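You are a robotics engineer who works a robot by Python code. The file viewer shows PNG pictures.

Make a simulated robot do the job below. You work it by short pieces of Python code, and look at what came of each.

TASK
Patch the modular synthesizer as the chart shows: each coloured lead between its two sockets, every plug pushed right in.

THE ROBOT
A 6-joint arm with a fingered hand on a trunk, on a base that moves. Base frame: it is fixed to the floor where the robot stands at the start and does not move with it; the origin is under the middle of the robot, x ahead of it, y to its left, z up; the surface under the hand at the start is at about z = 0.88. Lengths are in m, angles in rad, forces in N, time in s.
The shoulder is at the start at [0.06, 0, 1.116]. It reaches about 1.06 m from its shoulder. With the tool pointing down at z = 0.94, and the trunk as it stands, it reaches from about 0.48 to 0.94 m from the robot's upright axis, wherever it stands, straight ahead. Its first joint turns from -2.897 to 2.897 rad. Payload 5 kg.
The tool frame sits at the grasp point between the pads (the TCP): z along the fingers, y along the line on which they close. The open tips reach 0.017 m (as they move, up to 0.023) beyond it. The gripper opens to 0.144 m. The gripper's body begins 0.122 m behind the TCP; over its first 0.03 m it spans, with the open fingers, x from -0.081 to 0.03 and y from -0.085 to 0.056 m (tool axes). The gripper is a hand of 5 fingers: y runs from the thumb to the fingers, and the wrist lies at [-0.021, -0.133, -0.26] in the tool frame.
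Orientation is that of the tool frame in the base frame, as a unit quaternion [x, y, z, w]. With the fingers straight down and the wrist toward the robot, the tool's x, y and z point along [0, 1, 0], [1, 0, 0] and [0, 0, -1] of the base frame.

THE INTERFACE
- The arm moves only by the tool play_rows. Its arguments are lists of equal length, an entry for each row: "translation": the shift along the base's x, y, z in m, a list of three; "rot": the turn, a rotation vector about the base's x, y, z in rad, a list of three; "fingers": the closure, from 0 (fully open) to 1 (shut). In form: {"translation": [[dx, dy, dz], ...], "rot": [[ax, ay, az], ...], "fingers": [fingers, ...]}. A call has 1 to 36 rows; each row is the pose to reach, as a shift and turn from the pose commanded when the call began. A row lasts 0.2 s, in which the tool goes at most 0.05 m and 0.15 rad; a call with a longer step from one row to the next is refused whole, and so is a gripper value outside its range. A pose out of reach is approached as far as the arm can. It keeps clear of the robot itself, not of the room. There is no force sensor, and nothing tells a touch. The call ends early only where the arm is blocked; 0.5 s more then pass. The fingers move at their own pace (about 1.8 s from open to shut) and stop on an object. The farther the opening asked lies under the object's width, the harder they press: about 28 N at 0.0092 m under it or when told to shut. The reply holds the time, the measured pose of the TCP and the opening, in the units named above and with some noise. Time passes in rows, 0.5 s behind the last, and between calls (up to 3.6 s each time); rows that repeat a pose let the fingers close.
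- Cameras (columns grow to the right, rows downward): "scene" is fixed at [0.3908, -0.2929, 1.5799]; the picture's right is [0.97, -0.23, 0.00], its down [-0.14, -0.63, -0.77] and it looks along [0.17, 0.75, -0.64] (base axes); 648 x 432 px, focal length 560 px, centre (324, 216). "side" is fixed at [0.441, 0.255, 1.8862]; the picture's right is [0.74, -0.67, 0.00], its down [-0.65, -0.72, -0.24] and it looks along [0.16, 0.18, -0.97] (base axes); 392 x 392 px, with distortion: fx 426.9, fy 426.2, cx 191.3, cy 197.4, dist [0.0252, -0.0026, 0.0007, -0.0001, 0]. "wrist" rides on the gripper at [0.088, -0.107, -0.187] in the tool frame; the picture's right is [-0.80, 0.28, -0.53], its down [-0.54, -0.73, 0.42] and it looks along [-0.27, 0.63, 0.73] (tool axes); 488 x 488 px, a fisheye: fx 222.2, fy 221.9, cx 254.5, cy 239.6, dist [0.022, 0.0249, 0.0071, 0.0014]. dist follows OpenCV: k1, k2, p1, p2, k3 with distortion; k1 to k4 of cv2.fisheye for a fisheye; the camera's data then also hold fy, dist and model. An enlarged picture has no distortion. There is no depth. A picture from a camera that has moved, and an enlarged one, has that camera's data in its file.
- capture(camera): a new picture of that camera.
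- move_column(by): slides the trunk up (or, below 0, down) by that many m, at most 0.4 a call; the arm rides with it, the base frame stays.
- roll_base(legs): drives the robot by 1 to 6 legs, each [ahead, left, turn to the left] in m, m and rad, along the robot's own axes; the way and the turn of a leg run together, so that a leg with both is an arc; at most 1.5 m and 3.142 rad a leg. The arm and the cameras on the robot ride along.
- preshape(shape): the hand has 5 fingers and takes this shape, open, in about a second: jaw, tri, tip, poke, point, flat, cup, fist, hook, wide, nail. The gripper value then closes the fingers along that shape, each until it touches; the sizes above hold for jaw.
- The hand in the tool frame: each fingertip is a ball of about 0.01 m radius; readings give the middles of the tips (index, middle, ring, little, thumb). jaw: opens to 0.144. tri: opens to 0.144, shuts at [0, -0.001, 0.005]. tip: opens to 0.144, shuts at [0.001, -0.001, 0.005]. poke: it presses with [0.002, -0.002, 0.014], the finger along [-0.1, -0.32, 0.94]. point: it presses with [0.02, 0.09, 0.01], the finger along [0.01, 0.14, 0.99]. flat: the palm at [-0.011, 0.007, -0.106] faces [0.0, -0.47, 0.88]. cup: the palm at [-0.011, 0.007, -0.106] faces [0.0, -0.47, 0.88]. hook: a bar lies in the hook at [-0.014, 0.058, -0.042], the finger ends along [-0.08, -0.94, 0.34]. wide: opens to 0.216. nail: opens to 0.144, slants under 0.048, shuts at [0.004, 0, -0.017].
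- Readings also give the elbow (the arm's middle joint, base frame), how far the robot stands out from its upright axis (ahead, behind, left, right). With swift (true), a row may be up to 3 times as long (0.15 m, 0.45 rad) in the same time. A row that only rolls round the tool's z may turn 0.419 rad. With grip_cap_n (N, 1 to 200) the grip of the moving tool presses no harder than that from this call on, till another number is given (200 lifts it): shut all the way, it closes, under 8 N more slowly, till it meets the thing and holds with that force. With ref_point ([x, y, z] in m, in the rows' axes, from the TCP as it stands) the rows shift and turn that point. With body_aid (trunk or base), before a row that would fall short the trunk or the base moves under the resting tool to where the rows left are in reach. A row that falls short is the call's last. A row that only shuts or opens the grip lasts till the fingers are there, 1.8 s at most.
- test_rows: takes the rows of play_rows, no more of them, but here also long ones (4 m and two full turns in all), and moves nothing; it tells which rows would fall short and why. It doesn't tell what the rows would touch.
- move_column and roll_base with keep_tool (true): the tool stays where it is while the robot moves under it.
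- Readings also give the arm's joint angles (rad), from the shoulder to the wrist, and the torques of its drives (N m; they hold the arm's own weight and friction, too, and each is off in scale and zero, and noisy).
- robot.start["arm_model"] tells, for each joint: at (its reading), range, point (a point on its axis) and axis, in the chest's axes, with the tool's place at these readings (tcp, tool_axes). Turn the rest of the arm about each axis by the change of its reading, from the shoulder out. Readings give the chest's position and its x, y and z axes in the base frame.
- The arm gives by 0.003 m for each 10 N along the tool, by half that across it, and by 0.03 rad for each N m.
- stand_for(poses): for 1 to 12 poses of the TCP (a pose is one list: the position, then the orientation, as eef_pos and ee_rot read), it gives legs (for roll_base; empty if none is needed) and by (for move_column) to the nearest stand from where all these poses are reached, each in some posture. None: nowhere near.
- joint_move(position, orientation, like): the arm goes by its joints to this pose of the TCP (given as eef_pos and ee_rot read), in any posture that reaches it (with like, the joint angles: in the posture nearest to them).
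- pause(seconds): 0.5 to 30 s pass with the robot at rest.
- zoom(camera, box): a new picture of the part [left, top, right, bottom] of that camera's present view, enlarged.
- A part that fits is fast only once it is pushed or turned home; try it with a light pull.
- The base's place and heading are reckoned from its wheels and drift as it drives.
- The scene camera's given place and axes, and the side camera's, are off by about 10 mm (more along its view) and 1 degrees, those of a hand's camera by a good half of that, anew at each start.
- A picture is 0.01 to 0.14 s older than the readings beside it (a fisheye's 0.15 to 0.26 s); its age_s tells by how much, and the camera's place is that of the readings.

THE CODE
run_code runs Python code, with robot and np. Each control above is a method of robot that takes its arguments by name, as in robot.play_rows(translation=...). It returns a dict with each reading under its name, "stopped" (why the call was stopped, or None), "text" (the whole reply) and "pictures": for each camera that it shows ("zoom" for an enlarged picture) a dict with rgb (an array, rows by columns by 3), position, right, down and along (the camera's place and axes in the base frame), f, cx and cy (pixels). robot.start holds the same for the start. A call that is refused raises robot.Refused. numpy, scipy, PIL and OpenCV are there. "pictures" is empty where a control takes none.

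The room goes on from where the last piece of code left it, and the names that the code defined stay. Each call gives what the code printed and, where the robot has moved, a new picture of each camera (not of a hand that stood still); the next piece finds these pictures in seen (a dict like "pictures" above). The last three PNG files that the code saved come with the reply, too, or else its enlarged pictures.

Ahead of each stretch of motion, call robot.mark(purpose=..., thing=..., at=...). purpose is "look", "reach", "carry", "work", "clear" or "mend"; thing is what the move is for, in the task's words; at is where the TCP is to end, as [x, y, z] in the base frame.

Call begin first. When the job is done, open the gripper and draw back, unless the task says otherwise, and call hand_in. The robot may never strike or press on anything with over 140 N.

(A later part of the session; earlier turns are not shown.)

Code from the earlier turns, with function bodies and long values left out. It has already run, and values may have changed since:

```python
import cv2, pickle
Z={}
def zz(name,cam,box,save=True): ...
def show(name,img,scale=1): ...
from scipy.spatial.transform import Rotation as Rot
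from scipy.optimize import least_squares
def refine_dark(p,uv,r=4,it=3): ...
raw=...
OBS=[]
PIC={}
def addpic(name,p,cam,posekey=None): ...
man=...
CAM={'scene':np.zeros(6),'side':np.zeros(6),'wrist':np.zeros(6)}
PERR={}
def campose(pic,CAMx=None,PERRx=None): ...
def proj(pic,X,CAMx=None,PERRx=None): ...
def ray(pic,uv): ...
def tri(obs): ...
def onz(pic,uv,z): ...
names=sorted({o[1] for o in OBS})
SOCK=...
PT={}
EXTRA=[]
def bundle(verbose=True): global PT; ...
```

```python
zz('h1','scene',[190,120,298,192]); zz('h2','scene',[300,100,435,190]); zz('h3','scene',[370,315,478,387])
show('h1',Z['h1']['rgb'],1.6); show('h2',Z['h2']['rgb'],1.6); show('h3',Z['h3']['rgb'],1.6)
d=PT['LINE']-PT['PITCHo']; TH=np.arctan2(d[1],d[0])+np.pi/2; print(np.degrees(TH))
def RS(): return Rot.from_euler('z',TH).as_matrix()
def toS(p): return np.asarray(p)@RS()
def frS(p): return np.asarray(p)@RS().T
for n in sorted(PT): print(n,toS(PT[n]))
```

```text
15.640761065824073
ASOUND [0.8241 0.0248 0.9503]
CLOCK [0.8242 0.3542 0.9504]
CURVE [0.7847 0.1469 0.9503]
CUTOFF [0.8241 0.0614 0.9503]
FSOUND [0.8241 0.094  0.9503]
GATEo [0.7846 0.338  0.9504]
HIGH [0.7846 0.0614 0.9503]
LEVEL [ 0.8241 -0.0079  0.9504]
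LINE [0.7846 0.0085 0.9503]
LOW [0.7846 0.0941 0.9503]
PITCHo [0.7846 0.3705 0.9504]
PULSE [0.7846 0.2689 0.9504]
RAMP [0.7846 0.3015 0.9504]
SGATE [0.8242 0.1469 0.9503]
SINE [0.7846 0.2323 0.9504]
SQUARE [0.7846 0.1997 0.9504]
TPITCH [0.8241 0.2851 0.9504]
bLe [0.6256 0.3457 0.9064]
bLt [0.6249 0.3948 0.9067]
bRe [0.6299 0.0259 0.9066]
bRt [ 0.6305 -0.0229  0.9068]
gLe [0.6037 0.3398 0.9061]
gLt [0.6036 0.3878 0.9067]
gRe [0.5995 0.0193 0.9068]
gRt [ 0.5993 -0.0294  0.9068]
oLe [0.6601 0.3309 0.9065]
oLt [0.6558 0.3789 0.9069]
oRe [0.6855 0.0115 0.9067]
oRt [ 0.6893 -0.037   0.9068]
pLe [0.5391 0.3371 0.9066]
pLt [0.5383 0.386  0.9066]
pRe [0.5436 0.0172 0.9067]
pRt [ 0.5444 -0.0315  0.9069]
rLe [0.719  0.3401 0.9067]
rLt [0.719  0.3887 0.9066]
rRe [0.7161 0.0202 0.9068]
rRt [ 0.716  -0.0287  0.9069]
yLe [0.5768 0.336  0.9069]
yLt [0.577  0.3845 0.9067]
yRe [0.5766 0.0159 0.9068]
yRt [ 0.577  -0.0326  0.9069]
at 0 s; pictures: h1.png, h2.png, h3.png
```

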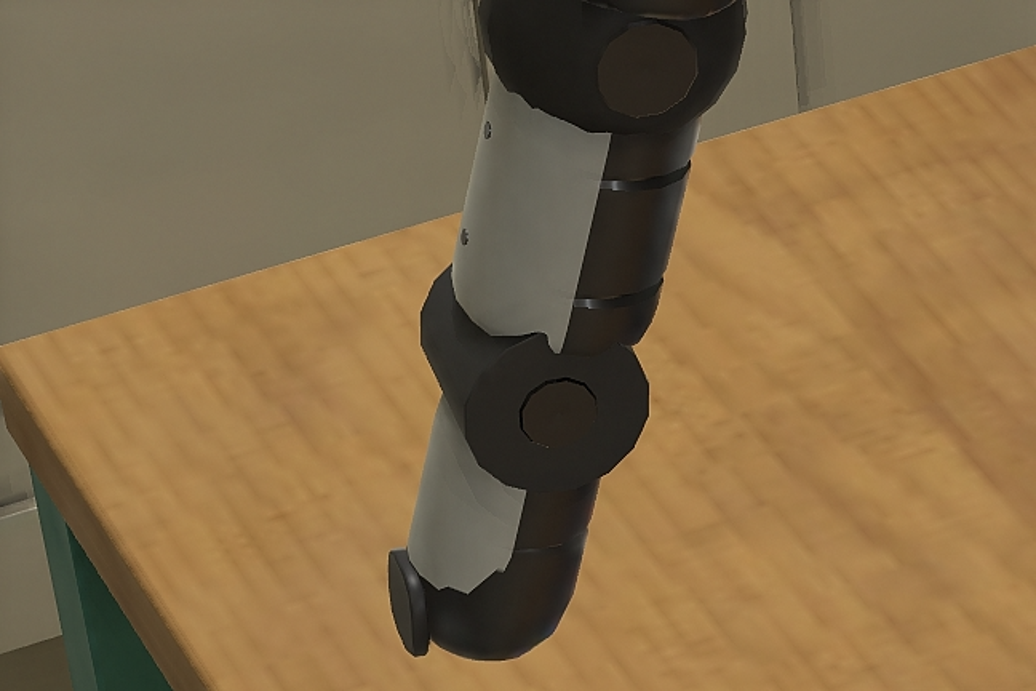

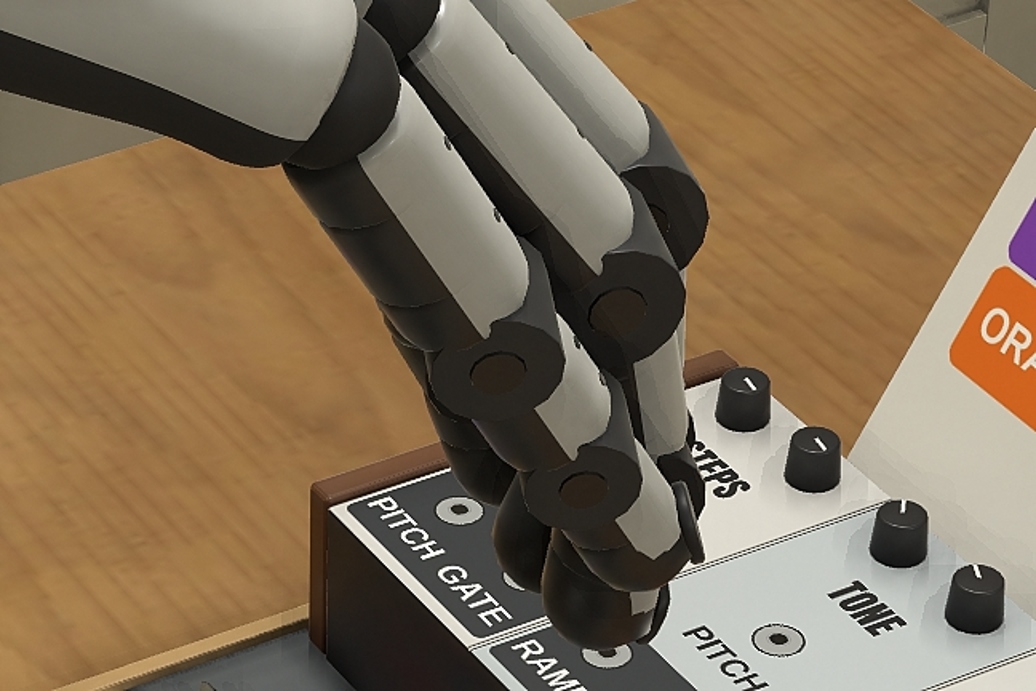

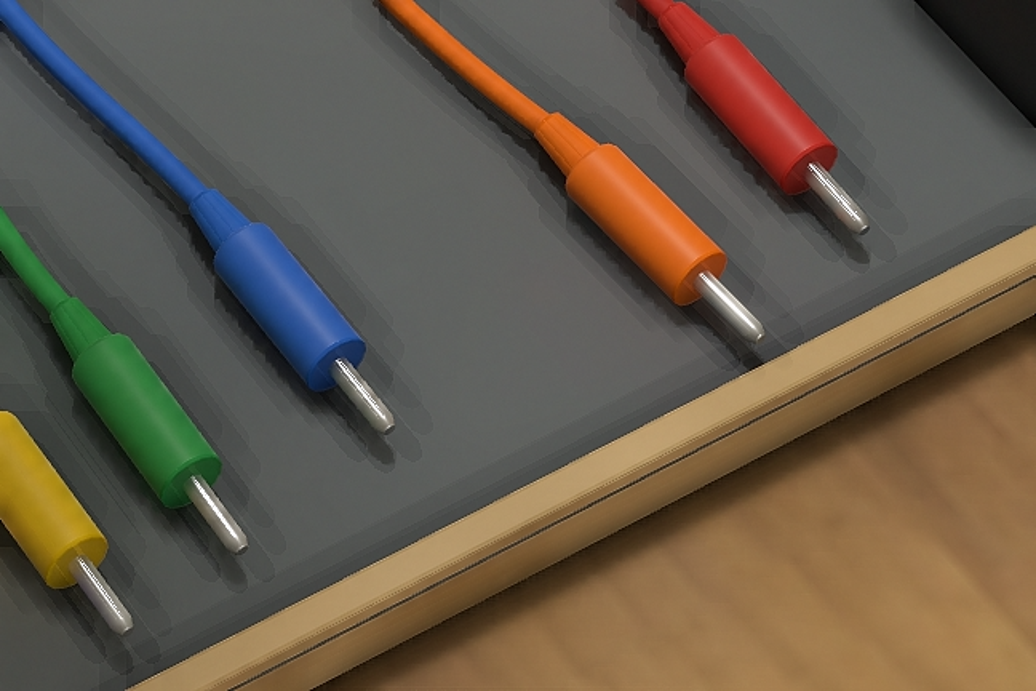

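```python
AM=robot.start['arm_model']
q0=np.array(AM['at']); JP=np.array(AM['point']); JA=np.array(AM['axis']); RNG=np.array(AM['range'])
T0=np.array(AM['tcp']); R0=np.array(AM['tool_axes']).T; U,_,Vt=np.linalg.svd(R0); R0=U@Vt
IDX=[0,1,3,4,5,6]
def fk(q,full=False):
    R=np.eye(3);t=np.zeros(3);pts=[];axs=[]
    for i in IDX:
        a=JA[i]/np.linalg.norm(JA[i]); pts.append(R@JP[i]+t); axs.append(R@a)
        Ri=Rot.from_rotvec(a*(q[i]-q0[i])).as_matrix()
        t=R@(JP[i]-Ri@JP[i])+t; R=R@Ri
    p=R@T0+t; Rt=R@R0
    if full: return p,Rt,np.array(pts),np.array(axs)
    return p,Rt
def ik(p,Rt,q,n=60):
    q=q.copy()
    for it in range(n):
        pc,Rc,pts,axs=fk(q,True)
        e=np.r_[p-pc,0.3*Rot.from_matrix(Rt@Rc.T).as_rotvec()]
        J=np.r_[np.cross(axs,pc-pts).T,0.3*axs.T]
        if np.linalg.norm(e)<1e-5: break
        dq=np.linalg.solve(J.T@J+1e-5*np.eye(6),J.T@e); m=np.abs(dq).max()
        if m>0.3: dq*=0.3/m
        q[IDX]+=dq; q=np.clip(q,RNG[:,0],RNG[:,1])
    return q,np.linalg.norm(e),np.linalg.svd(J)[1][-1]
RN=np.array([[0,1,0],[1,0,0],[0,0,-1.]]).T
def Rtool(tilt,yaw=0):
    # synth frame; tilt>0: fingers point toward +L (little-finger side low)
    return Rot.from_euler('z',yaw,degrees=True).as_matrix()@Rot.from_euler('x',tilt,degrees=True).as_matrix()@RN
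print(Rtool(45))
def chest(p,R,base):
    bx,by,bh,cz=base; Rb=Rot.from_euler('z',bh).as_matrix()
    return Rb.T@(np.array(p)-[bx,by,cz]),Rb.T@R
def track(poses,base,q):
    out=[]
    pc,Rc=fk(q)
    for p,R in poses:
        p,R=chest(p,R,base); rv=Rot.from_matrix(R@Rc.T).as_rotvec(); sm=9;em=0
        for s in np.linspace(0,1,12)[1:]:
            q,e,sv=ik(pc+(p-pc)*s,Rot.from_rotvec(rv*s).as_matrix()@Rc,q); sm=min(sm,sv); em=max(em,e)
        pc,Rc=p,R; out.append((q.copy(),em,sm))
    return out
poses=[((0.719,0.362,0.912),Rtool(40)),((0.785,0.37,0.97),Rtool(-50)),((0.716,0.0,0.912),Rtool(-48)),((0.824,0.285,0.97),Rtool(42)),
((0.54,0.36,0.912),Rtool(40)),((0.785,0.147,0.97),Rtool(-50)),((0.544,0.0,0.912),Rtool(-48)),((0.824,-0.008,0.97),Rtool(42))]
for base in [(0,0,-TH,1.1165),(0,0.18,0,1.1165),(0,0.18,0,1.18),(0,0.18,0,1.0),(-0.08,0.18,0,1.1165)]:
    print(base)
    for q,e,s in track(poses,base,q0): print('  ',np.round(q,2),round(e,4),round(s,3))
print(fk(q0,True))
```

```text
[[ 0.      1.      0.    ]
 [ 0.7071  0.      0.7071]
 [ 0.7071  0.     -0.7071]]
(0, 0, np.float64(-0.2729827781163676), 1.1165)
   [-0.63  0.68  0.    1.7   1.89  0.35 -1.35] 0.0 0.019
   [-1.04  1.51  0.    0.03 -1.6   1.9  -0.16] 0.0591 0.013
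   [-0.63  0.67  0.    1.71 -1.7   1.04  0.85] 0.0312 0.004
   [-0.45  0.79  0.    1.36  1.15  0.53 -0.75] 0.0 0.047
   [-0.78  0.36  0.    2.26  2.62  0.48 -2.06] 0.0 0.042
   [-0.8   0.92  0.    1.11  2.37 -1.35 -1.99] 0.0948 0.005
   [-0.78  0.36  0.    2.25  1.96 -1.11 -1.42] 0.0 0.092
   [-0.04  0.64  0.    0.89  2.86 -1.32 -2.96] 0.6076 0.033
(0, 0.18, 0, 1.1165)
   [ 0.    0.6   0.    1.84  1.54  0.63 -1.42] 0.0 0.035
   [-0.57  0.96  0.    1.04 -1.53  1.4   0.35] 0.0 0.031
   [-0.    0.59  0.    1.85 -1.96  0.76  1.02] 0.0 0.074
   [ 0.13  0.77  0.    1.39  1.04  0.81 -0.99] 0.0 0.043
   [ 0.01  0.26  0.    2.42  1.86  0.72 -1.86] 0.0 0.07
   [-0.25  0.7   0.    1.5  -1.63  1.01  0.6 ] 0.0 0.018
   [-0.    0.26  0.    2.41 -2.24  0.84  1.34] 0.0 0.08
   [ 0.54  1.1   0.    0.79  0.63  1.35 -1.06] 0.0 0.019
(0, 0.18, 0, 1.18)
   [ 0.    0.73  0.    1.82  1.7   0.66 -1.63] 0.0 0.028
   [-0.57  1.05  0.    1.04 -1.55  1.36  0.46] 0.0 0.016
   [-0.    0.72  0.    1.83 -2.1   0.79  1.19] 0.0 0.076
   [ 0.13  0.87  0.    1.39  1.17  0.78 -1.14] 0.0 0.029
   [ 0.01  0.46  0.    2.39  2.01  0.83 -2.12] 0.0 0.072
   [-0.25  0.8   0.    1.51  1.96 -0.99 -1.87] 0.0 0.005
   [-0.    0.45  0.    2.38  1.21 -0.94 -1.12] 0.0 0.088
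   [ 0.54  1.19  0.    0.79  0.68  1.29 -1.12] 0.0 0.004
(0, 0.18, 0, 1.0)
   [ 0.    0.4   0.    1.81  1.15  0.65 -0.98] 0.0 0.053
   [-0.57  0.86  0.    0.93 -1.51  1.52  0.1 ] 0.0 0.057
   [-0.    0.39  0.    1.82 -1.64  0.75  0.63] 0.0 0.074
   [ 0.13  0.63  0.    1.31  0.79  0.92 -0.74] 0.0 0.066
   [ 0.01 -0.04  0.    2.38  1.37  0.63 -1.22] 0.0 0.063
   [-0.25  0.56  0.    1.42 -1.48  1.09  0.3 ] 0.0 0.048
   [-0.   -0.04  0.    2.36 -1.8   0.74  0.84] 0.0 0.075
   [ 0.54  1.03  0.    0.64  0.49  1.51 -0.92] 0.0 0.045
(-0.08, 0.18, 0, 1.1165)
   [ 0.    0.77  0.    1.53  1.31  0.63 -1.15] 0.0 0.041
   [-0.51  1.41  0.    0.21 -1.49  1.57 -0.09] 0.0336 0.018
   [-0.    0.76  0.    1.54 -1.77  0.74  0.8 ] 0.0 0.043
   [ 0.12  1.02  0.    0.94  0.81  0.89 -0.74] 0.0 0.055
   [ 0.01  0.41  0.    2.17  1.74  0.67 -1.69] 0.0 0.067
   [-0.22  0.92  0.    1.11 -1.51  1.04  0.37] 0.0 0.027
   [-0.    0.41  0.    2.16 -2.13  0.8   1.21] 0.0 0.078
   [ 0.49  1.42  0.    0.2   0.48  1.45 -0.81] 0.0377 0.019
(array([0.4902, 0.2648, 0.0642]), array([[-0.0003,  1.    ,  0.0001],
       [ 1.    ,  0.0003,  0.0015],
       [ 0.0015,  0.0001, -1.    ]]), array([[ 0.0596, -0.0009, -0.1714],
       [ 0.0596, -0.0011,  0.0003],
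       [ 0.0394, -0.0179,  0.3552],
       [ 0.1445,  0.0684,  0.3715],
       [ 0.3569,  0.243 ,  0.3243],
       [ 0.399 ,  0.2431,  0.2684]]), array([[ 0.0004,  0.001 , -1.    ],
       [-0.6349,  0.7726,  0.0005],
       [-0.6349,  0.7726,  0.0005],
       [ 0.7614,  0.6258, -0.1692],
       [-0.0868,  0.7181, -0.6905],
       [ 0.6019,  0.0014, -0.7986]]))
at 0 s; pictures: none, as the robot has not moved
```

```python
import time
def fastfk(q):
    R=np.eye(3);t=np.zeros(3);pts=np.zeros((6,3));axs=np.zeros((6,3))
    for k,i in enumerate(IDX):
        pts[k]=R@JP[i]+t; axs[k]=R@JAn[i]; th=q[i]-q0[i]
        Ri=I3+np.sin(th)*KK[i]+(1-np.cos(th))*KK2[i]
        t=R@(JP[i]-Ri@JP[i])+t; R=R@Ri
    return R@T0+t,R@R0,pts,axs
I3=np.eye(3); JAn=[a/(np.linalg.norm(a) or 1) for a in JA]
KK=[np.array([[0,-a[2],a[1]],[a[2],0,-a[0]],[-a[1],a[0],0]]) for a in JAn]; KK2=[k@k for k in KK]
def fk(q,full=False):
    r=fastfk(q); return r if full else r[:2]
def ik(p,Rt,q,n=25):
    q=q.copy()
    for it in range(n):
        pc,Rc,pts,axs=fastfk(q)
        e=np.r_[p-pc,0.3*cv2.Rodrigues(Rt@Rc.T)[0].ravel()]
        J=np.r_[np.cross(axs,pc-pts).T,0.3*axs.T]
        if np.linalg.norm(e)<1e-4: break
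        dq=np.linalg.solve(J.T@J+1e-5*np.eye(6),J.T@e); m=np.abs(dq).max()
        if m>0.3: dq*=0.3/m
        q[IDX]+=dq; q=np.clip(q,RNG[:,0],RNG[:,1])
    return q,np.linalg.norm(e),np.linalg.svd(J,compute_uv=False)[-1]
t0=time.time()
for cz in [0.7,0.85,1.0]:
  for bx in [0,0.07,0.14]:
    row=[]
    for by in [0,0.1,0.2,0.3]:
        base=(bx,by,0,cz)
        o=track([((0.6,0.2,1.1),Rtool(0))]+poses,base,q0)[1:]
        Q=np.array([a[0] for a in o])
        row.append('%.3f/%.3f/%.1f'%(min(a[2] for a in o),max(a[1] for a in o),np.abs(np.diff(Q,axis=0)).max()))
    print(cz,bx,row)
print(time.time()-t0)
```

```text
0.7 0 ['0.003/0.957/2.4', '0.001/1.008/2.9', '0.002/1.024/3.0', '0.002/0.634/2.5']
0.7 0.07 ['0.006/0.133/1.8', '0.002/0.931/3.1', '0.008/0.945/3.1', '0.014/0.100/1.9']
0.7 0.14 ['0.006/0.939/3.1', '0.010/0.022/2.2', '0.020/0.014/2.1', '0.005/0.063/2.0']
0.85 0 ['0.004/0.103/2.2', '0.006/0.045/2.3', '0.015/0.034/2.2', '0.003/0.084/2.1']
0.85 0.07 ['0.011/0.056/2.3', '0.033/0.000/2.4', '0.046/0.000/2.3', '0.014/0.038/2.2']
0.85 0.14 ['0.008/0.831/2.8', '0.046/0.000/2.4', '0.062/0.000/2.3', '0.032/0.000/2.2']
1.0 0 ['0.000/0.761/3.4', '0.022/0.000/3.1', '0.030/0.000/2.8', '0.015/0.047/2.6']
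1.0 0.07 ['0.009/0.013/3.9', '0.029/0.000/3.2', '0.037/0.005/2.8', '0.021/0.000/2.6']
1.0 0.14 ['0.010/0.615/3.4', '0.024/0.128/3.1', '0.033/0.143/2.9', '0.013/0.077/2.8']
6.733405828475952
at 0 s; pictures: none, as the robot has not moved
```

```python
robot.mark(purpose='reach',thing='red lead, left plug',at=frS([0.719,0.362,0.912]).tolist())
r=robot.preshape(shape='tip'); print(r['text'])
zz('h4','scene',[170,0,440,200]); show('h4',Z['h4']['rgb'],1.6)
zz('wh','wrist',[190,150,420,400]); show('wh',Z['wh']['rgb'],2)
```

```text
clock: 0.9
eef_pos: [0.4908, 0.267, 1.1792]
ee_rot: [0.707, 0.707, 0.0, 0.0]
opening: 0.1399
shape: tip
fingertips: [[0.0003, 0.0759, 0.0052], [-0.0134, -0.0045, -0.0602], [-0.0361, -0.0105, -0.0717], [-0.0518, -0.0124, -0.0822], [-0.0005, -0.0825, 0.0041]]
joint angles: [-0.689, -0.182, 0.0, 1.922, -0.792, 1.098, 0.595]
joint torques: [-1.21, -10.46, -1.4, -21.82, -1.25, -2.41, 0.11]
elbow: [0.0407, -0.0154, 1.4704]
trunk travel left (down, up): [-0.525, 0.065]
robot x, y, heading: [0.0016, 0.0004, -0.003]
stands out: [0.581, 0.319, 0.373, 0.319]
chest position: [-0.0002, 0.0015, 1.1165]
chest axes: [[1.0, 0.0, -0.0003], [0.0, 1.0, -0.001], [0.0003, 0.001, 1.0]]
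at 1 s; pictures: scene, wrist, side, h4.png, wh.png
```

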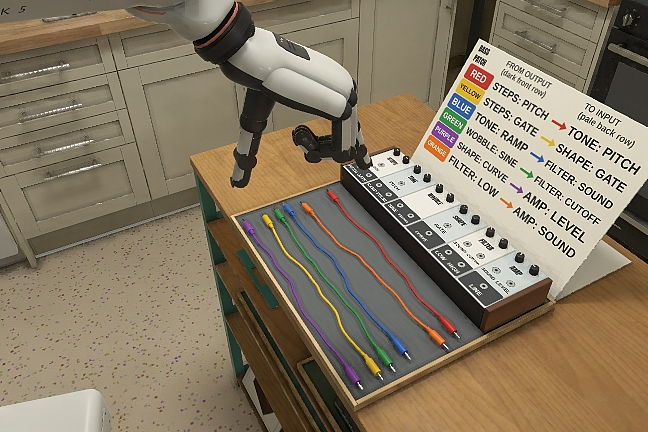

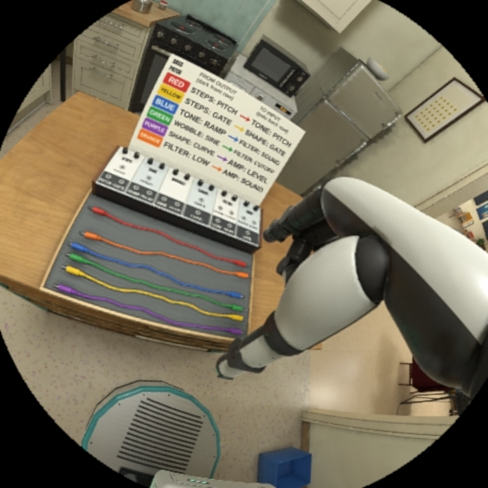

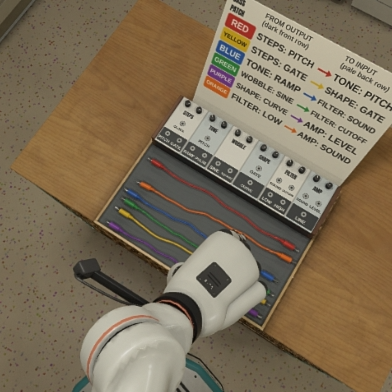

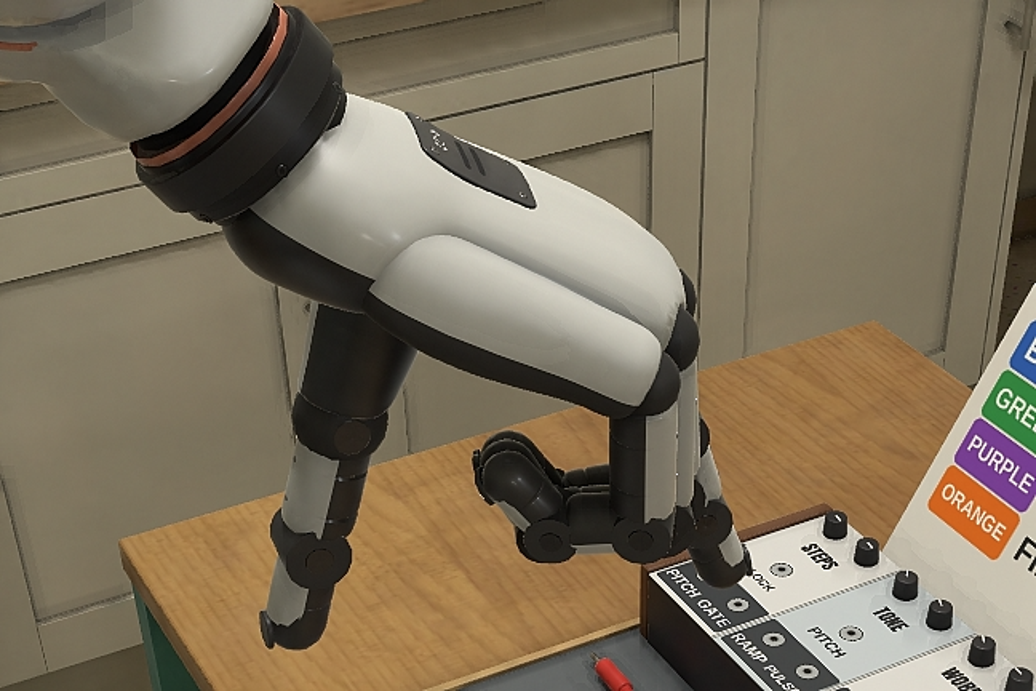

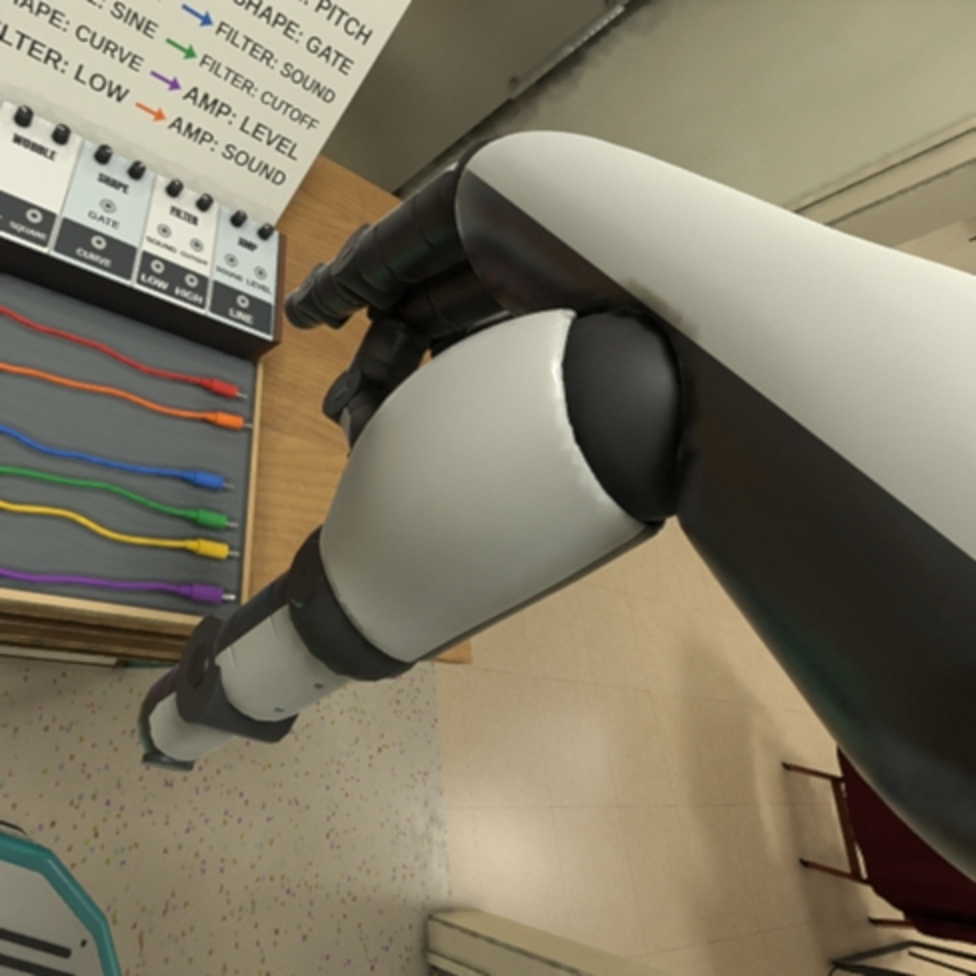

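```python
addpic('h4',Z['h4'],'scene'); addpic('h3',Z['h3'],'scene')
def pose_of(r): return np.array(r['eef_pos']),Rot.from_quat(r['ee_rot']).as_matrix()
p,R=pose_of(r)
def ontoolx(pic,uv,x,p,R):
    t,d=ray(pic,uv); t=R.T@(t-p); d=R.T@d; return t+d*(x-t[0])/d[0]
for n,uv,x in [('littlePIP',(642,540),-0.066),('littleDIP',(552,541),-0.064),('littletip',(507,475),-0.052),('littleMCP',(650,388),-0.066),('idxDIP',(712,521),-0.007),('idxtip',(720,562),0.0),('thumbtip',(296,620),0),('thumbIP',(322,566),-0.011),('thumbMP',(354,436),-0.013),('ringPIPedge',(668,558),-0.045)]:
    print(n,ontoolx('h4',np.array(uv)/1.6,x,p,R))
sp=robot.start['pictures']['scene']; addpic('sc0',sp,'scene')
zt=0.9067-0.0055
print('rim FR outer',toS(onz('a',np.array((168,668))/1.6,zt+0.004)),'inner',toS(onz('a',np.array((180,628))/1.6,zt+0.004)))
print('rim FL outer tri',toS(tri([('b',np.array((38,285))/1.6),('s3',np.array((36,719))/2.4)])))
print('rim FL inner tri',toS(tri([('b',np.array((64,289))/1.6),('s3',np.array((71,711))/2.4)])))
print('knob top',toS(tri([('c',np.array((693,174))/1.6),('s2',np.array((771,397))/2.4)])))
print('panel front R',toS(onz('c',np.array((447,541))/1.6,0.9503)),'back R',toS(onz('c',np.array((883,328))/1.6,0.9503)))
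print('cheek',toS(tri([('c',np.array((914,348))/1.6),('w3',np.array((819,408))/2)])))
addpic('sd0',robot.start['pictures']['side'],'side')
print('chart TL',toS(tri([('sc0',(479,38)),('w1',np.array((0,0)))])))
for nm,a,b in [('orange label',('d',None),None)][:0]: pass
print('chart arrow orange',toS(tri([('sc0',(513,208.5)),('w3',np.array((422,27))/2)])))
print('chart arrow red',toS(tri([('sc0',(567,127)),('w1',np.array((882,91))/2)])))
```

```text
littlePIP [-0.066   0.0294 -0.0612]
littleDIP [-0.064   0.0006 -0.0643]
littletip [-0.052  -0.0108 -0.0831]
littleMCP [-0.066   0.0314 -0.1158]
idxDIP [-0.007   0.0706 -0.0234]
idxtip [0.     0.0765 0.0001]
thumbtip [ 0.     -0.0797 -0.0014]
thumbIP [-0.011  -0.069  -0.0303]
thumbMP [-0.013  -0.0538 -0.0806]
ringPIPedge [-0.045   0.044  -0.0376]
rim FR outer [ 0.5214 -0.0469  0.9052] inner [ 0.5279 -0.0407  0.9052]
rim FL outer tri [0.5226 0.4088 0.9033]
rim FL inner tri [0.5284 0.4025 0.9041]
knob top [0.8726 0.0254 0.9595]
panel front R [ 0.7563 -0.0261  0.9503] back R [ 0.8827 -0.0261  0.9503]
cheek [ 0.883  -0.0347  0.9518]
chart TL [0.5915 0.138  1.3513]
chart arrow orange [0.9426 0.1171 0.962 ]
chart arrow red [1.0214 0.1179 1.1017]
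at 1 s; pictures: none, as the robot has not moved
```

```python
LEADS=[('r','PITCHo','TPITCH'),('y','GATEo','SGATE'),('b','RAMP','FSOUND'),('g','SINE','CUTOFF'),('o','LOW','ASOUND'),('p','CURVE','LEVEL')]
poses=[]
for c,a,b in [LEADS[0],LEADS[1],LEADS[5]]:
    for e,sk,t1,t2 in [('L',a,40,-50),('R',b,-50,40)]:
        g=toS(0.4*PT[c+e+'t']+0.6*PT[c+e+'e']); s=toS(PT[sk])
        poses+=[(g+[0,0,.005],Rtool(t1)),(g+[0,0,.1],Rtool(t1)),(s+[0,0,.07],Rtool(t2)),(s+[0,0,.017],Rtool(t2))]
for cz in [0.82,0.88,0.94]:
  for bx in [0.07,0.10,0.13]:
    row=[]
    for by in [0.14,0.18,0.22]:
        base=(bx,by,0,cz)
        o=track([((0.6,0.3,1.1),Rtool(0))]+poses,base,q0)[1:]
        Q=np.array([a[0] for a in o])
        row.append('%.3f/%.3f/%.2f'%(min(a[2] for a in o),max(a[1] for a in o),Q[:,3].max()))
    print(cz,bx,row)
base=(0.10,0.19,0,0.88)
for (q,e,s),(p,R) in zip(track([((0.6,0.3,1.1),Rtool(0))]+poses,base,q0)[1:],poses):
    pts=fk(q,True)[2]+[base[0],base[1],base[3]]
    print(np.round(p,2),np.round(q[IDX],2),round(s,3),'elbow',np.round(pts[2],2),'w',np.round(pts[4],2))
```

```text
0.82 0.07 ['0.003/0.913/2.28', '0.001/0.888/2.29', '0.004/0.027/2.28']
0.82 0.1 ['0.042/0.000/2.35', '0.041/0.000/2.35', '0.002/0.966/2.34']
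0.82 0.13 ['0.058/0.000/2.40', '0.062/0.000/2.41', '0.041/0.000/2.40']
0.88 0.07 ['0.050/0.000/2.40', '0.049/0.000/2.41', '0.007/0.000/2.40']
0.88 0.1 ['0.058/0.000/2.47', '0.067/0.000/2.48', '0.050/0.000/2.47']
0.88 0.13 ['0.055/0.000/2.53', '0.067/0.000/2.54', '0.063/0.000/2.53']
0.94 0.07 ['0.054/0.000/2.50', '0.067/0.000/2.51', '0.052/0.000/2.50']
0.94 0.1 ['0.052/0.007/2.57', '0.065/0.011/2.57', '0.063/0.004/2.57']
0.94 0.13 ['0.050/0.059/2.57', '0.064/0.061/2.57', '0.059/0.051/2.57']
[0.72 0.36 0.91] [ 0.03 -0.    2.01  0.84  0.77 -0.69] 0.08 elbow [0.2  0.19 1.23] w [0.59 0.18 1.1 ]
[0.72 0.36 1.01] [ 0.03 -0.06  1.84  0.59  0.93 -0.46] 0.081 elbow [0.18 0.19 1.24] w [0.59 0.18 1.19]
[0.78 0.37 1.02] [-0.64  0.5   1.09 -1.56  1.74 -0.12] 0.08 elbow [0.32 0.31 1.17] w [0.65 0.56 1.2 ]
[0.78 0.37 0.97] [-0.64  0.49  1.23 -1.54  1.65  0.03] 0.081 elbow [0.32 0.31 1.17] w [0.65 0.56 1.15]
[0.72 0.   0.91] [ 0.01 -0.01  2.02 -1.46  0.81  0.31] 0.083 elbow [0.19 0.19 1.23] w [0.58 0.19 1.1 ]
[0.72 0.   1.01] [ 0.01 -0.07  1.85 -1.26  0.93 -0.03] 0.084 elbow [0.17 0.19 1.24] w [0.58 0.19 1.19]
[0.82 0.29 1.02] [ 0.16  0.25  1.43  0.53  1.12 -0.54] 0.095 elbow [0.28 0.17 1.21] w [0.69 0.1  1.21]
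[0.82 0.29 0.97] [ 0.16  0.27  1.54  0.63  1.02 -0.63] 0.098 elbow [0.29 0.17 1.21] w [0.69 0.1  1.15]
[0.58 0.36 0.91] [ 0.06 -0.42  2.39  0.79  0.82 -0.68] 0.077 elbow [0.05 0.2  1.22] w [0.44 0.17 1.1 ]
[0.58 0.36 1.01] [ 0.06 -0.48  2.19  0.54  1.   -0.45] 0.078 elbow [0.03 0.2  1.21] w [0.44 0.17 1.19]
[0.78 0.34 1.02] [-0.6   0.43  1.19 -1.54  1.67 -0.08] 0.084 elbow [0.31 0.29 1.19] w [0.65 0.52 1.2 ]
[0.78 0.34 0.97] [-0.6   0.43  1.31 -1.52  1.58  0.06] 0.087 elbow [0.31 0.29 1.18] w [0.65 0.52 1.15]
[ 0.58 -0.    0.91] [ 0.02 -0.42  2.39 -1.41  0.81  0.25] 0.08 elbow [0.05 0.19 1.22] w [0.44 0.18 1.1 ]
[ 0.58 -0.    1.01] [ 0.02 -0.48  2.2  -1.22  0.95 -0.12] 0.08 elbow [0.03 0.19 1.21] w [0.44 0.18 1.19]
[0.82 0.15 1.02] [ 0.4   0.37  1.27  0.49  1.38 -0.77] 0.084 elbow [0.31 0.12 1.2 ] w [ 0.69 -0.04  1.21]
[0.82 0.15 0.97] [ 0.4   0.38  1.39  0.57  1.28 -0.85] 0.094 elbow [0.31 0.12 1.19] w [ 0.69 -0.04  1.15]
[0.54 0.36 0.91] [ 0.06 -0.55  2.48  0.74  0.85 -0.63] 0.073 elbow [0.01 0.2  1.2 ] w [0.41 0.17 1.1 ]
[0.54 0.36 1.01] [ 0.06 -0.59  2.27  0.5   1.04 -0.43] 0.074 elbow [-0.01  0.2   1.2 ] w [0.41 0.17 1.19]
[0.78 0.15 1.02] [-0.28  0.18  1.53 -1.39  1.27 -0.02] 0.082 elbow [0.26 0.22 1.22] w [0.65 0.33 1.2 ]
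[0.78 0.15 0.97] [-0.28  0.19  1.64 -1.42  1.19  0.13] 0.104 elbow [0.26 0.22 1.22] w [0.65 0.33 1.15]
[ 0.54 -0.    0.91] [ 0.02 -0.53  2.47 -1.38  0.83  0.19] 0.077 elbow [0.01 0.19 1.2 ] w [0.41 0.18 1.1 ]
[ 0.54 -0.    1.01] [ 0.02 -0.58  2.26 -1.2   0.98 -0.16] 0.078 elbow [-0.    0.19  1.2 ] w [0.41 0.18 1.19]
[ 0.82 -0.01  1.02] [ 0.62  0.66  0.84  0.36  1.71 -0.94] 0.064 elbow [0.36 0.04 1.14] w [ 0.69 -0.19  1.21]
[ 0.82 -0.01  0.97] [ 0.62  0.63  1.    0.43  1.59 -1.  ] 0.065 elbow [0.36 0.05 1.14] w [ 0.69 -0.19  1.15]
at 1 s; pictures: none, as the robot has not moved
```

```python
tgt=frS([0.10,0.17,0]); print(tgt)
robot.mark(purpose='reach',thing='red lead, left plug',at=frS([0.719,0.362,0.912]).tolist())
r=robot.roll_base(legs=[[float(tgt[0]),float(tgt[1]),0.0]]); print(r['text'])
r=robot.move_column(by=-0.225,keep_tool=True); print(r['text'])
c=robot.capture(camera='wrist'); print(c.keys(), c['text'])
```

```text
[0.0505 0.1907 0.    ]
clock: 2.5
eef_pos: [0.5404, 0.4578, 1.1809]
ee_rot: [0.708, 0.707, 0.0, 0.0]
opening: 0.1399
shape: tip
fingertips: [[0.0006, 0.0753, 0.0065], [-0.0121, -0.0057, -0.0657], [-0.0352, -0.0102, -0.0771], [-0.0512, -0.0121, -0.0865], [-0.0005, -0.0825, 0.0041]]
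joint angles: [-0.686, -0.185, 0.0, 1.923, -0.789, 1.096, 0.59]
joint torques: [-1.98, -9.73, -1.5, -21.64, -1.3, -2.44, 0.18]
elbow: [0.0891, 0.1773, 1.4726]
trunk travel left (down, up): [-0.525, 0.065]
robot x, y, heading: [0.0483, 0.1894, 0.0]
stands out: [0.581, 0.319, 0.37, 0.319]
chest position: [0.048, 0.1938, 1.1157]
chest axes: [[1.0, -0.0008, -0.0001], [0.0008, 1.0, -0.0004], [0.0001, 0.0004, 1.0]]
clock: 6.5
eef_pos: [0.5412, 0.4604, 1.1801]
ee_rot: [0.707, 0.707, -0.001, 0.0]
opening: 0.1399
shape: tip
fingertips: [[0.0006, 0.0753, 0.0065], [-0.0121, -0.0057, -0.0657], [-0.0352, -0.0102, -0.0771], [-0.0512, -0.0121, -0.0865], [-0.0005, -0.0825, 0.0041]]
joint angles: [-0.686, -0.049, 0.0, 1.225, -0.93, 1.742, 0.094]
joint torques: [-1.55, -11.93, -1.31, -19.42, -1.19, -2.82, 0.27]
elbow: [0.1294, 0.2066, 1.2467]
trunk travel left (down, up): [-0.3, 0.29]
robot x, y, heading: [0.0485, 0.1895, 0.0]
stands out: [0.581, 0.319, 0.372, 0.319]
chest position: [0.0492, 0.1953, 0.8926]
chest axes: [[1.0, -0.0007, -0.0004], [0.0007, 1.0, -0.001], [0.0004, 0.001, 1.0]]
dict_keys(['stopped', 'text', 'taken', 'pictures']) taken
at 6 s; pictures: scene, wrist, side
```

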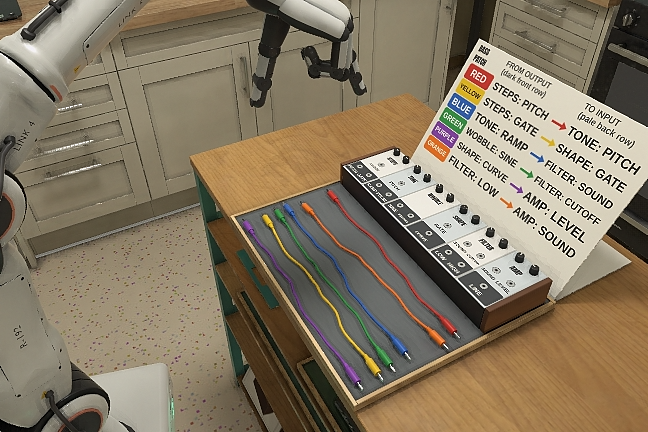

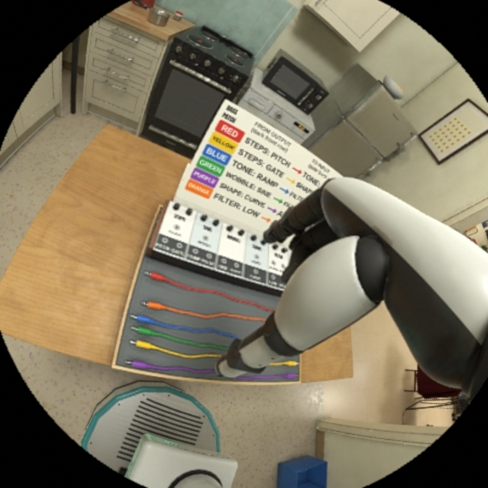

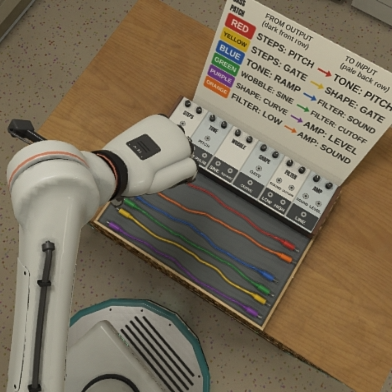

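```python
ps=[];rs=[]
t0=time.time()
for i in range(6):
    p_=robot.capture(camera='wrist')['pictures']['wrist']; ps.append(p_['position']); rs.append(np.r_[p_['right'],p_['along']])
print(np.array(ps)); print(np.array(rs)); print(time.time()-t0)
```

```text
[[0.4335 0.5485 1.3655]
 [0.4335 0.5485 1.3655]
 [0.4335 0.5485 1.3655]
 [0.4335 0.5485 1.3655]
 [0.4335 0.5485 1.3655]
 [0.4335 0.5485 1.3655]]
[[ 0.284  -0.7955  0.5354  0.6254 -0.2695 -0.7323]
 [ 0.284  -0.7955  0.5354  0.6254 -0.2695 -0.7323]
 [ 0.284  -0.7955  0.5354  0.6254 -0.2695 -0.7323]
 [ 0.284  -0.7955  0.5354  0.6254 -0.2695 -0.7323]
 [ 0.284  -0.7955  0.5354  0.6254 -0.2695 -0.7323]
 [ 0.284  -0.7955  0.5354  0.6254 -0.2695 -0.7323]]
3.424846649169922
at 6 s; pictures: none, as the robot has not moved
```

```python
FULL={'scene':robot.start['pictures']['scene'],'side':robot.start['pictures']['side']}
def fullpic(cam):
    p=robot.capture(camera=cam)['pictures'][cam]; FULL[cam]=p; return p
def mkP(p,cam,key=None):
    R=np.array([p['right'],p['down'],p['along']],float).T; U,_,Vt=np.linalg.svd(R)
    return dict(cam=cam,pos=np.array(p['position'],float),R=U@Vt,f=p['f'],cx=p['cx'],cy=p['cy'],key=key)
def fullproj(cam,X,key=None):
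    p=FULL[cam]; R,t,_=campose(mkP(p,cam,key)); x=(np.atleast_2d(X)-t)@R
    if cam=='wrist':
        rr=np.hypot(x[:,0],x[:,1]); th=np.arctan2(rr,x[:,2]); k=p['dist']
        td=th*(1+k[0]*th**2+k[1]*th**4+k[2]*th**6+k[3]*th**8)
        return np.c_[p['cx']+p['f']*td*x[:,0]/rr,p['cy']+p['fy']*td*x[:,1]/rr]
    a=x[:,:2]/x[:,2:]
    if cam=='side':
        r2=(a**2).sum(1,keepdims=True); a=a*(1+p['dist'][0]*r2+p['dist'][1]*r2*r2)
    return a*p['f']+[p['cx'],p['cy']]
def zoomat(name,cam,X,w=None,key=None):
    H,W=FULL[cam]['rgb'].shape[:2]; w=w or W/6; h=w*H/W
    u,v=fullproj(cam,X,key)[0]
    u=np.clip(u,w/2,W-w/2); v=np.clip(v,h/2,H-h/2)
    p=robot.zoom(camera=cam,box=[float(u-w/2),float(v-h/2),float(u+w/2),float(v+h/2)])['pictures']['zoom']
    Z[name]=p; PIC[name]=mkP(p,cam,key if cam=='wrist' else None); return p
def gray(name): return cv2.cvtColor(np.ascontiguousarray(Z[name]['rgb']),cv2.COLOR_RGB2GRAY).astype(np.float32)
def find_socket(name,n,search=0.006,g=None):
    g=gray(name) if g is None else g; X=PT[n]; res=0.0002; N=int((0.0075+search)/res)
    ii=np.arange(-N,N+1)*res; gx,gy=np.meshgrid(ii,ii)
    uv=proj(name,X+np.stack([gx,gy,0*gx],-1))
    c=uv[N,N]
    if not(12<c[0]<g.shape[1]-12 and 12<c[1]<g.shape[0]-12): return None
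    R,t,_=campose(name)
    if ((X-t)@R)[2]<0.02: return None
    im=cv2.remap(g,(uv[...,0]-.5).astype(np.float32),(uv[...,1]-.5).astype(np.float32),cv2.INTER_LINEAR,borderMode=cv2.BORDER_REPLICATE)
    M=int(0.0075/res); jj=np.arange(-M,M+1)*res; rr=np.hypot(*np.meshgrid(jj,jj))
    front=toS(X)[0]<toS(PT['PITCHo'])[0]+0.02
    T=np.where(rr<0.002,25,np.where(rr<0.0061,160,70 if front else np.where(rr<0.0066,80,200))).astype(np.float32)
    T=cv2.GaussianBlur(T,(0,0),2)
    sc=cv2.matchTemplate(im,T,cv2.TM_CCOEFF_NORMED); _,mx,_,(a,b)=cv2.minMaxLoc(sc)
    if a in(0,sc.shape[1]-1) or b in (0,sc.shape[0]-1): return None
    da=0.5*(sc[b,a-1]-sc[b,a+1])/(sc[b,a-1]-2*sc[b,a]+sc[b,a+1]); db=0.5*(sc[b-1,a]-sc[b+1,a])/(sc[b-1,a]-2*sc[b,a]+sc[b+1,a])
    off=np.array([a+da+M-N,b+db+M-N,0])*res
    return proj(name,X+off),mx,off
fullpic('wrist')
zoomat('p1a','wrist',PT['PULSE'],w=100,key='p1')
for n in SOCK:
    f=find_socket('p1a',n,0.014)
    if f: print(n,f[0],round(f[1],2),f[2])
zoomat('p1b','wrist',PT['bLe'],w=130,key='p1')
show('p1a',Z['p1a']['rgb'],2);show('p1b',Z['p1b']['rgb'],2)
zoomat('p1s','scene',np.array(r['eef_pos']),w=150); show('p1s',Z['p1s']['rgb'],1.6)
```

```text
PITCHo [ 32.9046 163.3805] 0.98 [-0.0013  0.004   0.    ]
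GATEo [107.2511 187.8276] 0.97 [-0.0015  0.0041  0.    ]
CLOCK [ 93.5784 102.8354] 0.97 [-0.0016  0.0039  0.    ]
TPITCH [233.4103 153.7336] 0.97 [-0.002  0.004  0.   ]
RAMP [185.0549 213.4034] 0.97 [-0.0017  0.0042  0.    ]
PULSE [250.2405 234.8314] 0.98 [-0.002   0.0043  0.    ]
SINE [318.9191 257.4254] 0.98 [-0.0022  0.0044  0.    ]
SQUARE [376.4774 276.336 ] 0.98 [-0.0023  0.0045  0.    ]
SGATE [467.3087 238.9024] 0.96 [-0.0029  0.0044  0.    ]
CURVE [463.1475 304.881 ] 0.98 [-0.0028  0.0046  0.    ]
at 6 s; pictures: p1a.png, p1b.png, p1s.png
```

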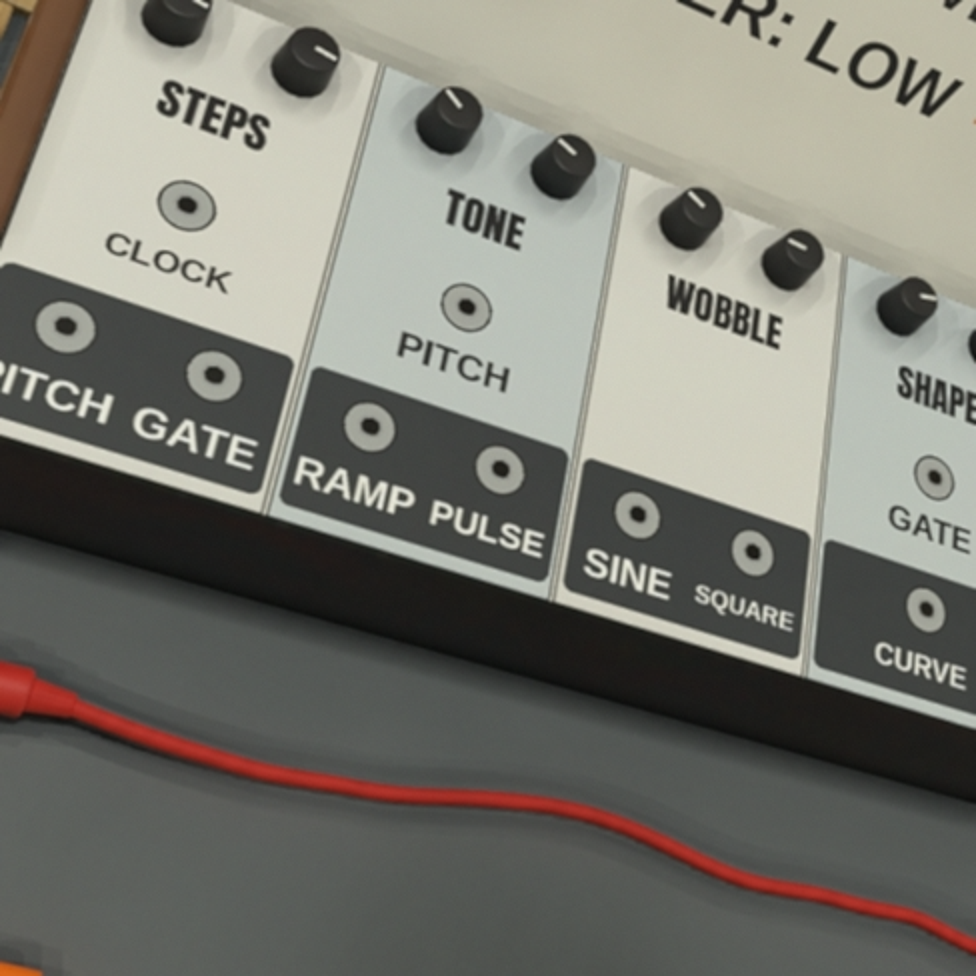

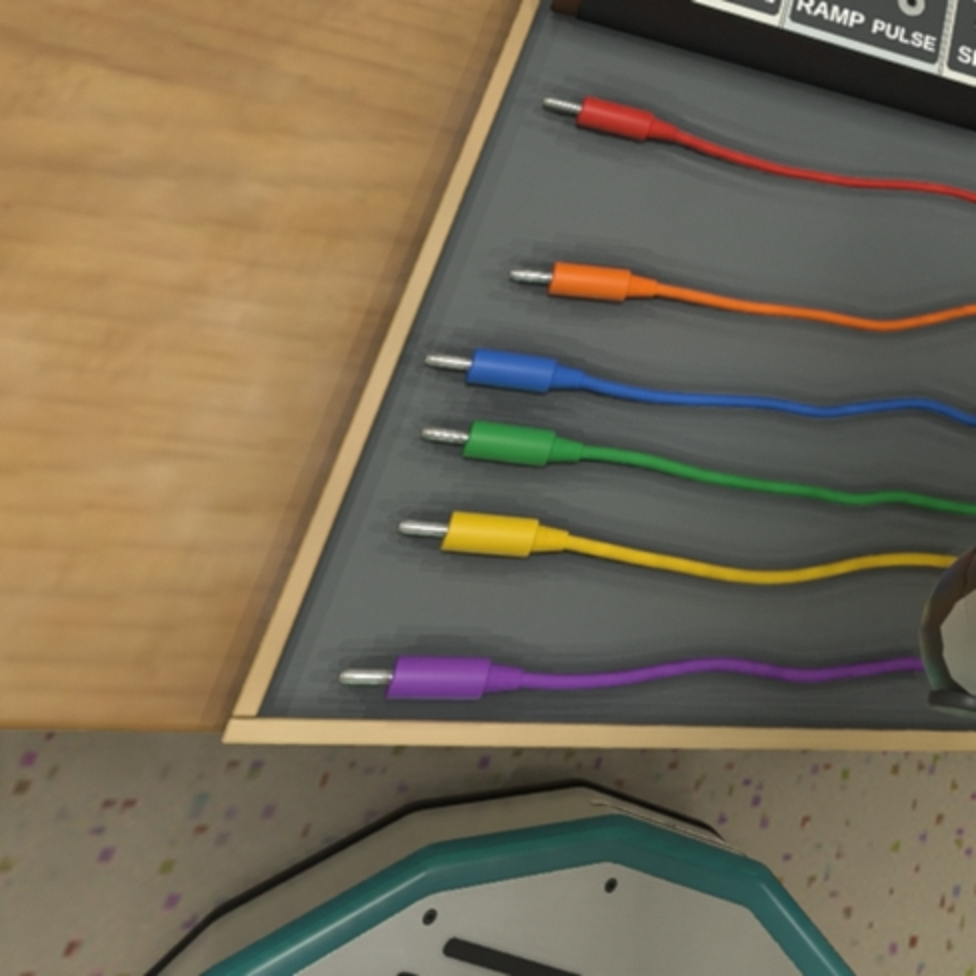

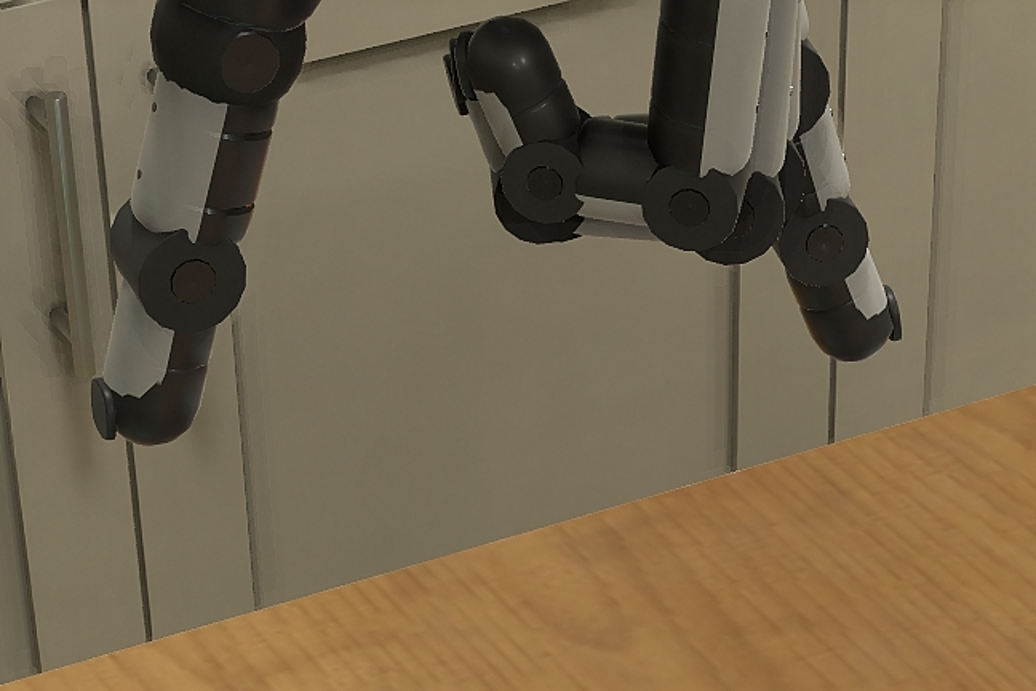

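```python
for n in SOCK:
    f=find_socket('p1a',n,0.014)
    if f and f[1]>0.9: OBS.append(('p1a',n,f[0],0.4))
for n,uv in {'rLt':(543,103),'oLt':(511,274),'bLt':(426,359),'gLt':(421,433),'yLt':(400,526),'pLt':(340,677),
   'rLe':(676,136),'oLe':(657,290),'bLe':(583,381),'gLe':(580,452),'yLe':(566,541),'pLe':(522,680)}.items(): OBS.append(('p1b',n,np.array(uv)/2,1.0))
RD={'p1':r}; WP={'p1':FULL['wrist']}
CMD=[np.array([0.5408,0.4597,1.1797]),RN.copy()]; FING=[0.0]
LOG=[]
def RSm(R): return RS()@R
def mkrows(way,f=None,vmax=0.04,wmax=0.13,ease=True,nmin=2,hold=0):
    """way: list of (p,R) in base frame; smooth path through them"""
    P=[CMD[0]]+[np.array(w[0],float) for w in way]; Rr=[CMD[1]]+[w[1] for w in way]
    d=[max(np.linalg.norm(P[i+1]-P[i])/vmax,np.linalg.norm(Rot.from_matrix(Rr[i+1]@Rr[i].T).as_rotvec())/wmax,1e-6) for i in range(len(way))]
    cum=np.r_[0,np.cumsum(d)]; tot=cum[-1]
    n=max(nmin,int(np.ceil(tot+(1.5 if ease else 0))))
    v=np.ones(n)
    if ease and n>=4: v[0]=0.5; v[-1]=0.35; v[-2]=0.75
    s=np.cumsum(v)/v.sum()*tot
    T=[];W=[]
    for x in s:
        i=min(np.searchsorted(cum,x-1e-9)-1,len(d)-1); i=max(i,0); a=(x-cum[i])/d[i]
        p=P[i]+(P[i+1]-P[i])*a; R=Rot.from_rotvec(a*Rot.from_matrix(Rr[i+1]@Rr[i].T).as_rotvec()).as_matrix()@Rr[i]
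        T.append((p-CMD[0]).tolist()); W.append(Rot.from_matrix(R@CMD[1].T).as_rotvec().tolist())
    T+= [T[-1]]*hold; W+=[W[-1]]*hold
    if f is None: f=FING[0]
    F=[float(f)]*len(T) if np.isscalar(f) else [float(f(i,len(T))) for i in range(len(T))]
    return dict(translation=T,rot=W,fingers=F)
def play(rows,**kw):
    global last
    r=robot.play_rows(**rows,**kw); last=r
    pe=CMD[0]+rows['translation'][-1]; Re=Rot.from_rotvec(rows['rot'][-1]).as_matrix()@CMD[1]
    p,R=pose_of(r); FING[0]=rows['fingers'][-1]
    if r['stopped']: print('STOPPED',r['text']); CMD[0],CMD[1]=p,R
    else: CMD[0],CMD[1]=pe,Re
    LOG.append((r['clock'],CMD[0].copy(),CMD[1].copy(),p,R,r['opening'],r['joint torques']))
    print('t',r['clock'],'S',toS(p),'err mm',np.round(1000*toS(p-pe),1),'rot err',np.round(toS(Rot.from_matrix(R@Re.T).as_rotvec()),3),'open',r['opening'],'tips',r['fingertips'][0],r['fingertips'][4])
    return r
def go(way,f=None,kw={},**k): return play(mkrows(way,f,**k),**kw)
g=toS(0.35*PT['rLt']+0.65*PT['rLe'])
hover=(frS(g+[-0.008,0,0.085]),RSm(Rtool(40,-12)))
rows=mkrows([hover],f=0.79)
print(len(rows['rot']),robot.test_rows(**rows)['text'])
robot.mark(purpose='reach',thing='red lead, left plug',at=frS(g).tolist())
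r=play(rows); print(r['text'])
```

```text
7 every row is in reach
fingertips at the last pose, as now bent (base frame): [[0.663, 0.543, 0.987], [0.585, 0.481, 1.034], [0.583, 0.457, 1.029], [0.582, 0.439, 1.026], [0.505, 0.531, 0.99]]
t 8.9 S [0.7109 0.3565 0.9933] err mm [-0.  -0.6  1.7] rot err [-0.002  0.003 -0.004] open 0.0317 tips [0.0013, 0.0234, 0.0043] [-0.0002, -0.0259, 0.003]
clock: 8.9
eef_pos: [0.5885, 0.535, 0.9933]
ee_rot: [0.645, 0.684, 0.233, -0.249]
opening: 0.0317
shape: tip
fingertips: [[0.0013, 0.0234, 0.0043], [-0.0115, -0.0047, -0.0665], [-0.0351, -0.0107, -0.0794], [-0.0527, -0.0121, -0.0879], [-0.0002, -0.0259, 0.003]]
joint angles: [-0.398, -0.164, 0.0, 1.997, 0.461, 0.599, 0.016]
joint torques: [-1.55, -11.59, -1.44, -22.79, 0.78, -2.25, 0.07]
elbow: [0.0933, 0.189, 1.2466]
joints allow a turn about the tool's z of: [2.443, 0.0]
trunk travel left (down, up): [-0.3, 0.29]
robot x, y, heading: [0.0485, 0.1895, 0.0]
stands out: [0.605, 0.319, 0.363, 0.319]
chest position: [0.0492, 0.1952, 0.8926]
chest axes: [[1.0, -0.0008, -0.0005], [0.0008, 1.0, -0.0009], [0.0005, 0.0009, 1.0]]
at 9 s; pictures: scene, wrist, side
```

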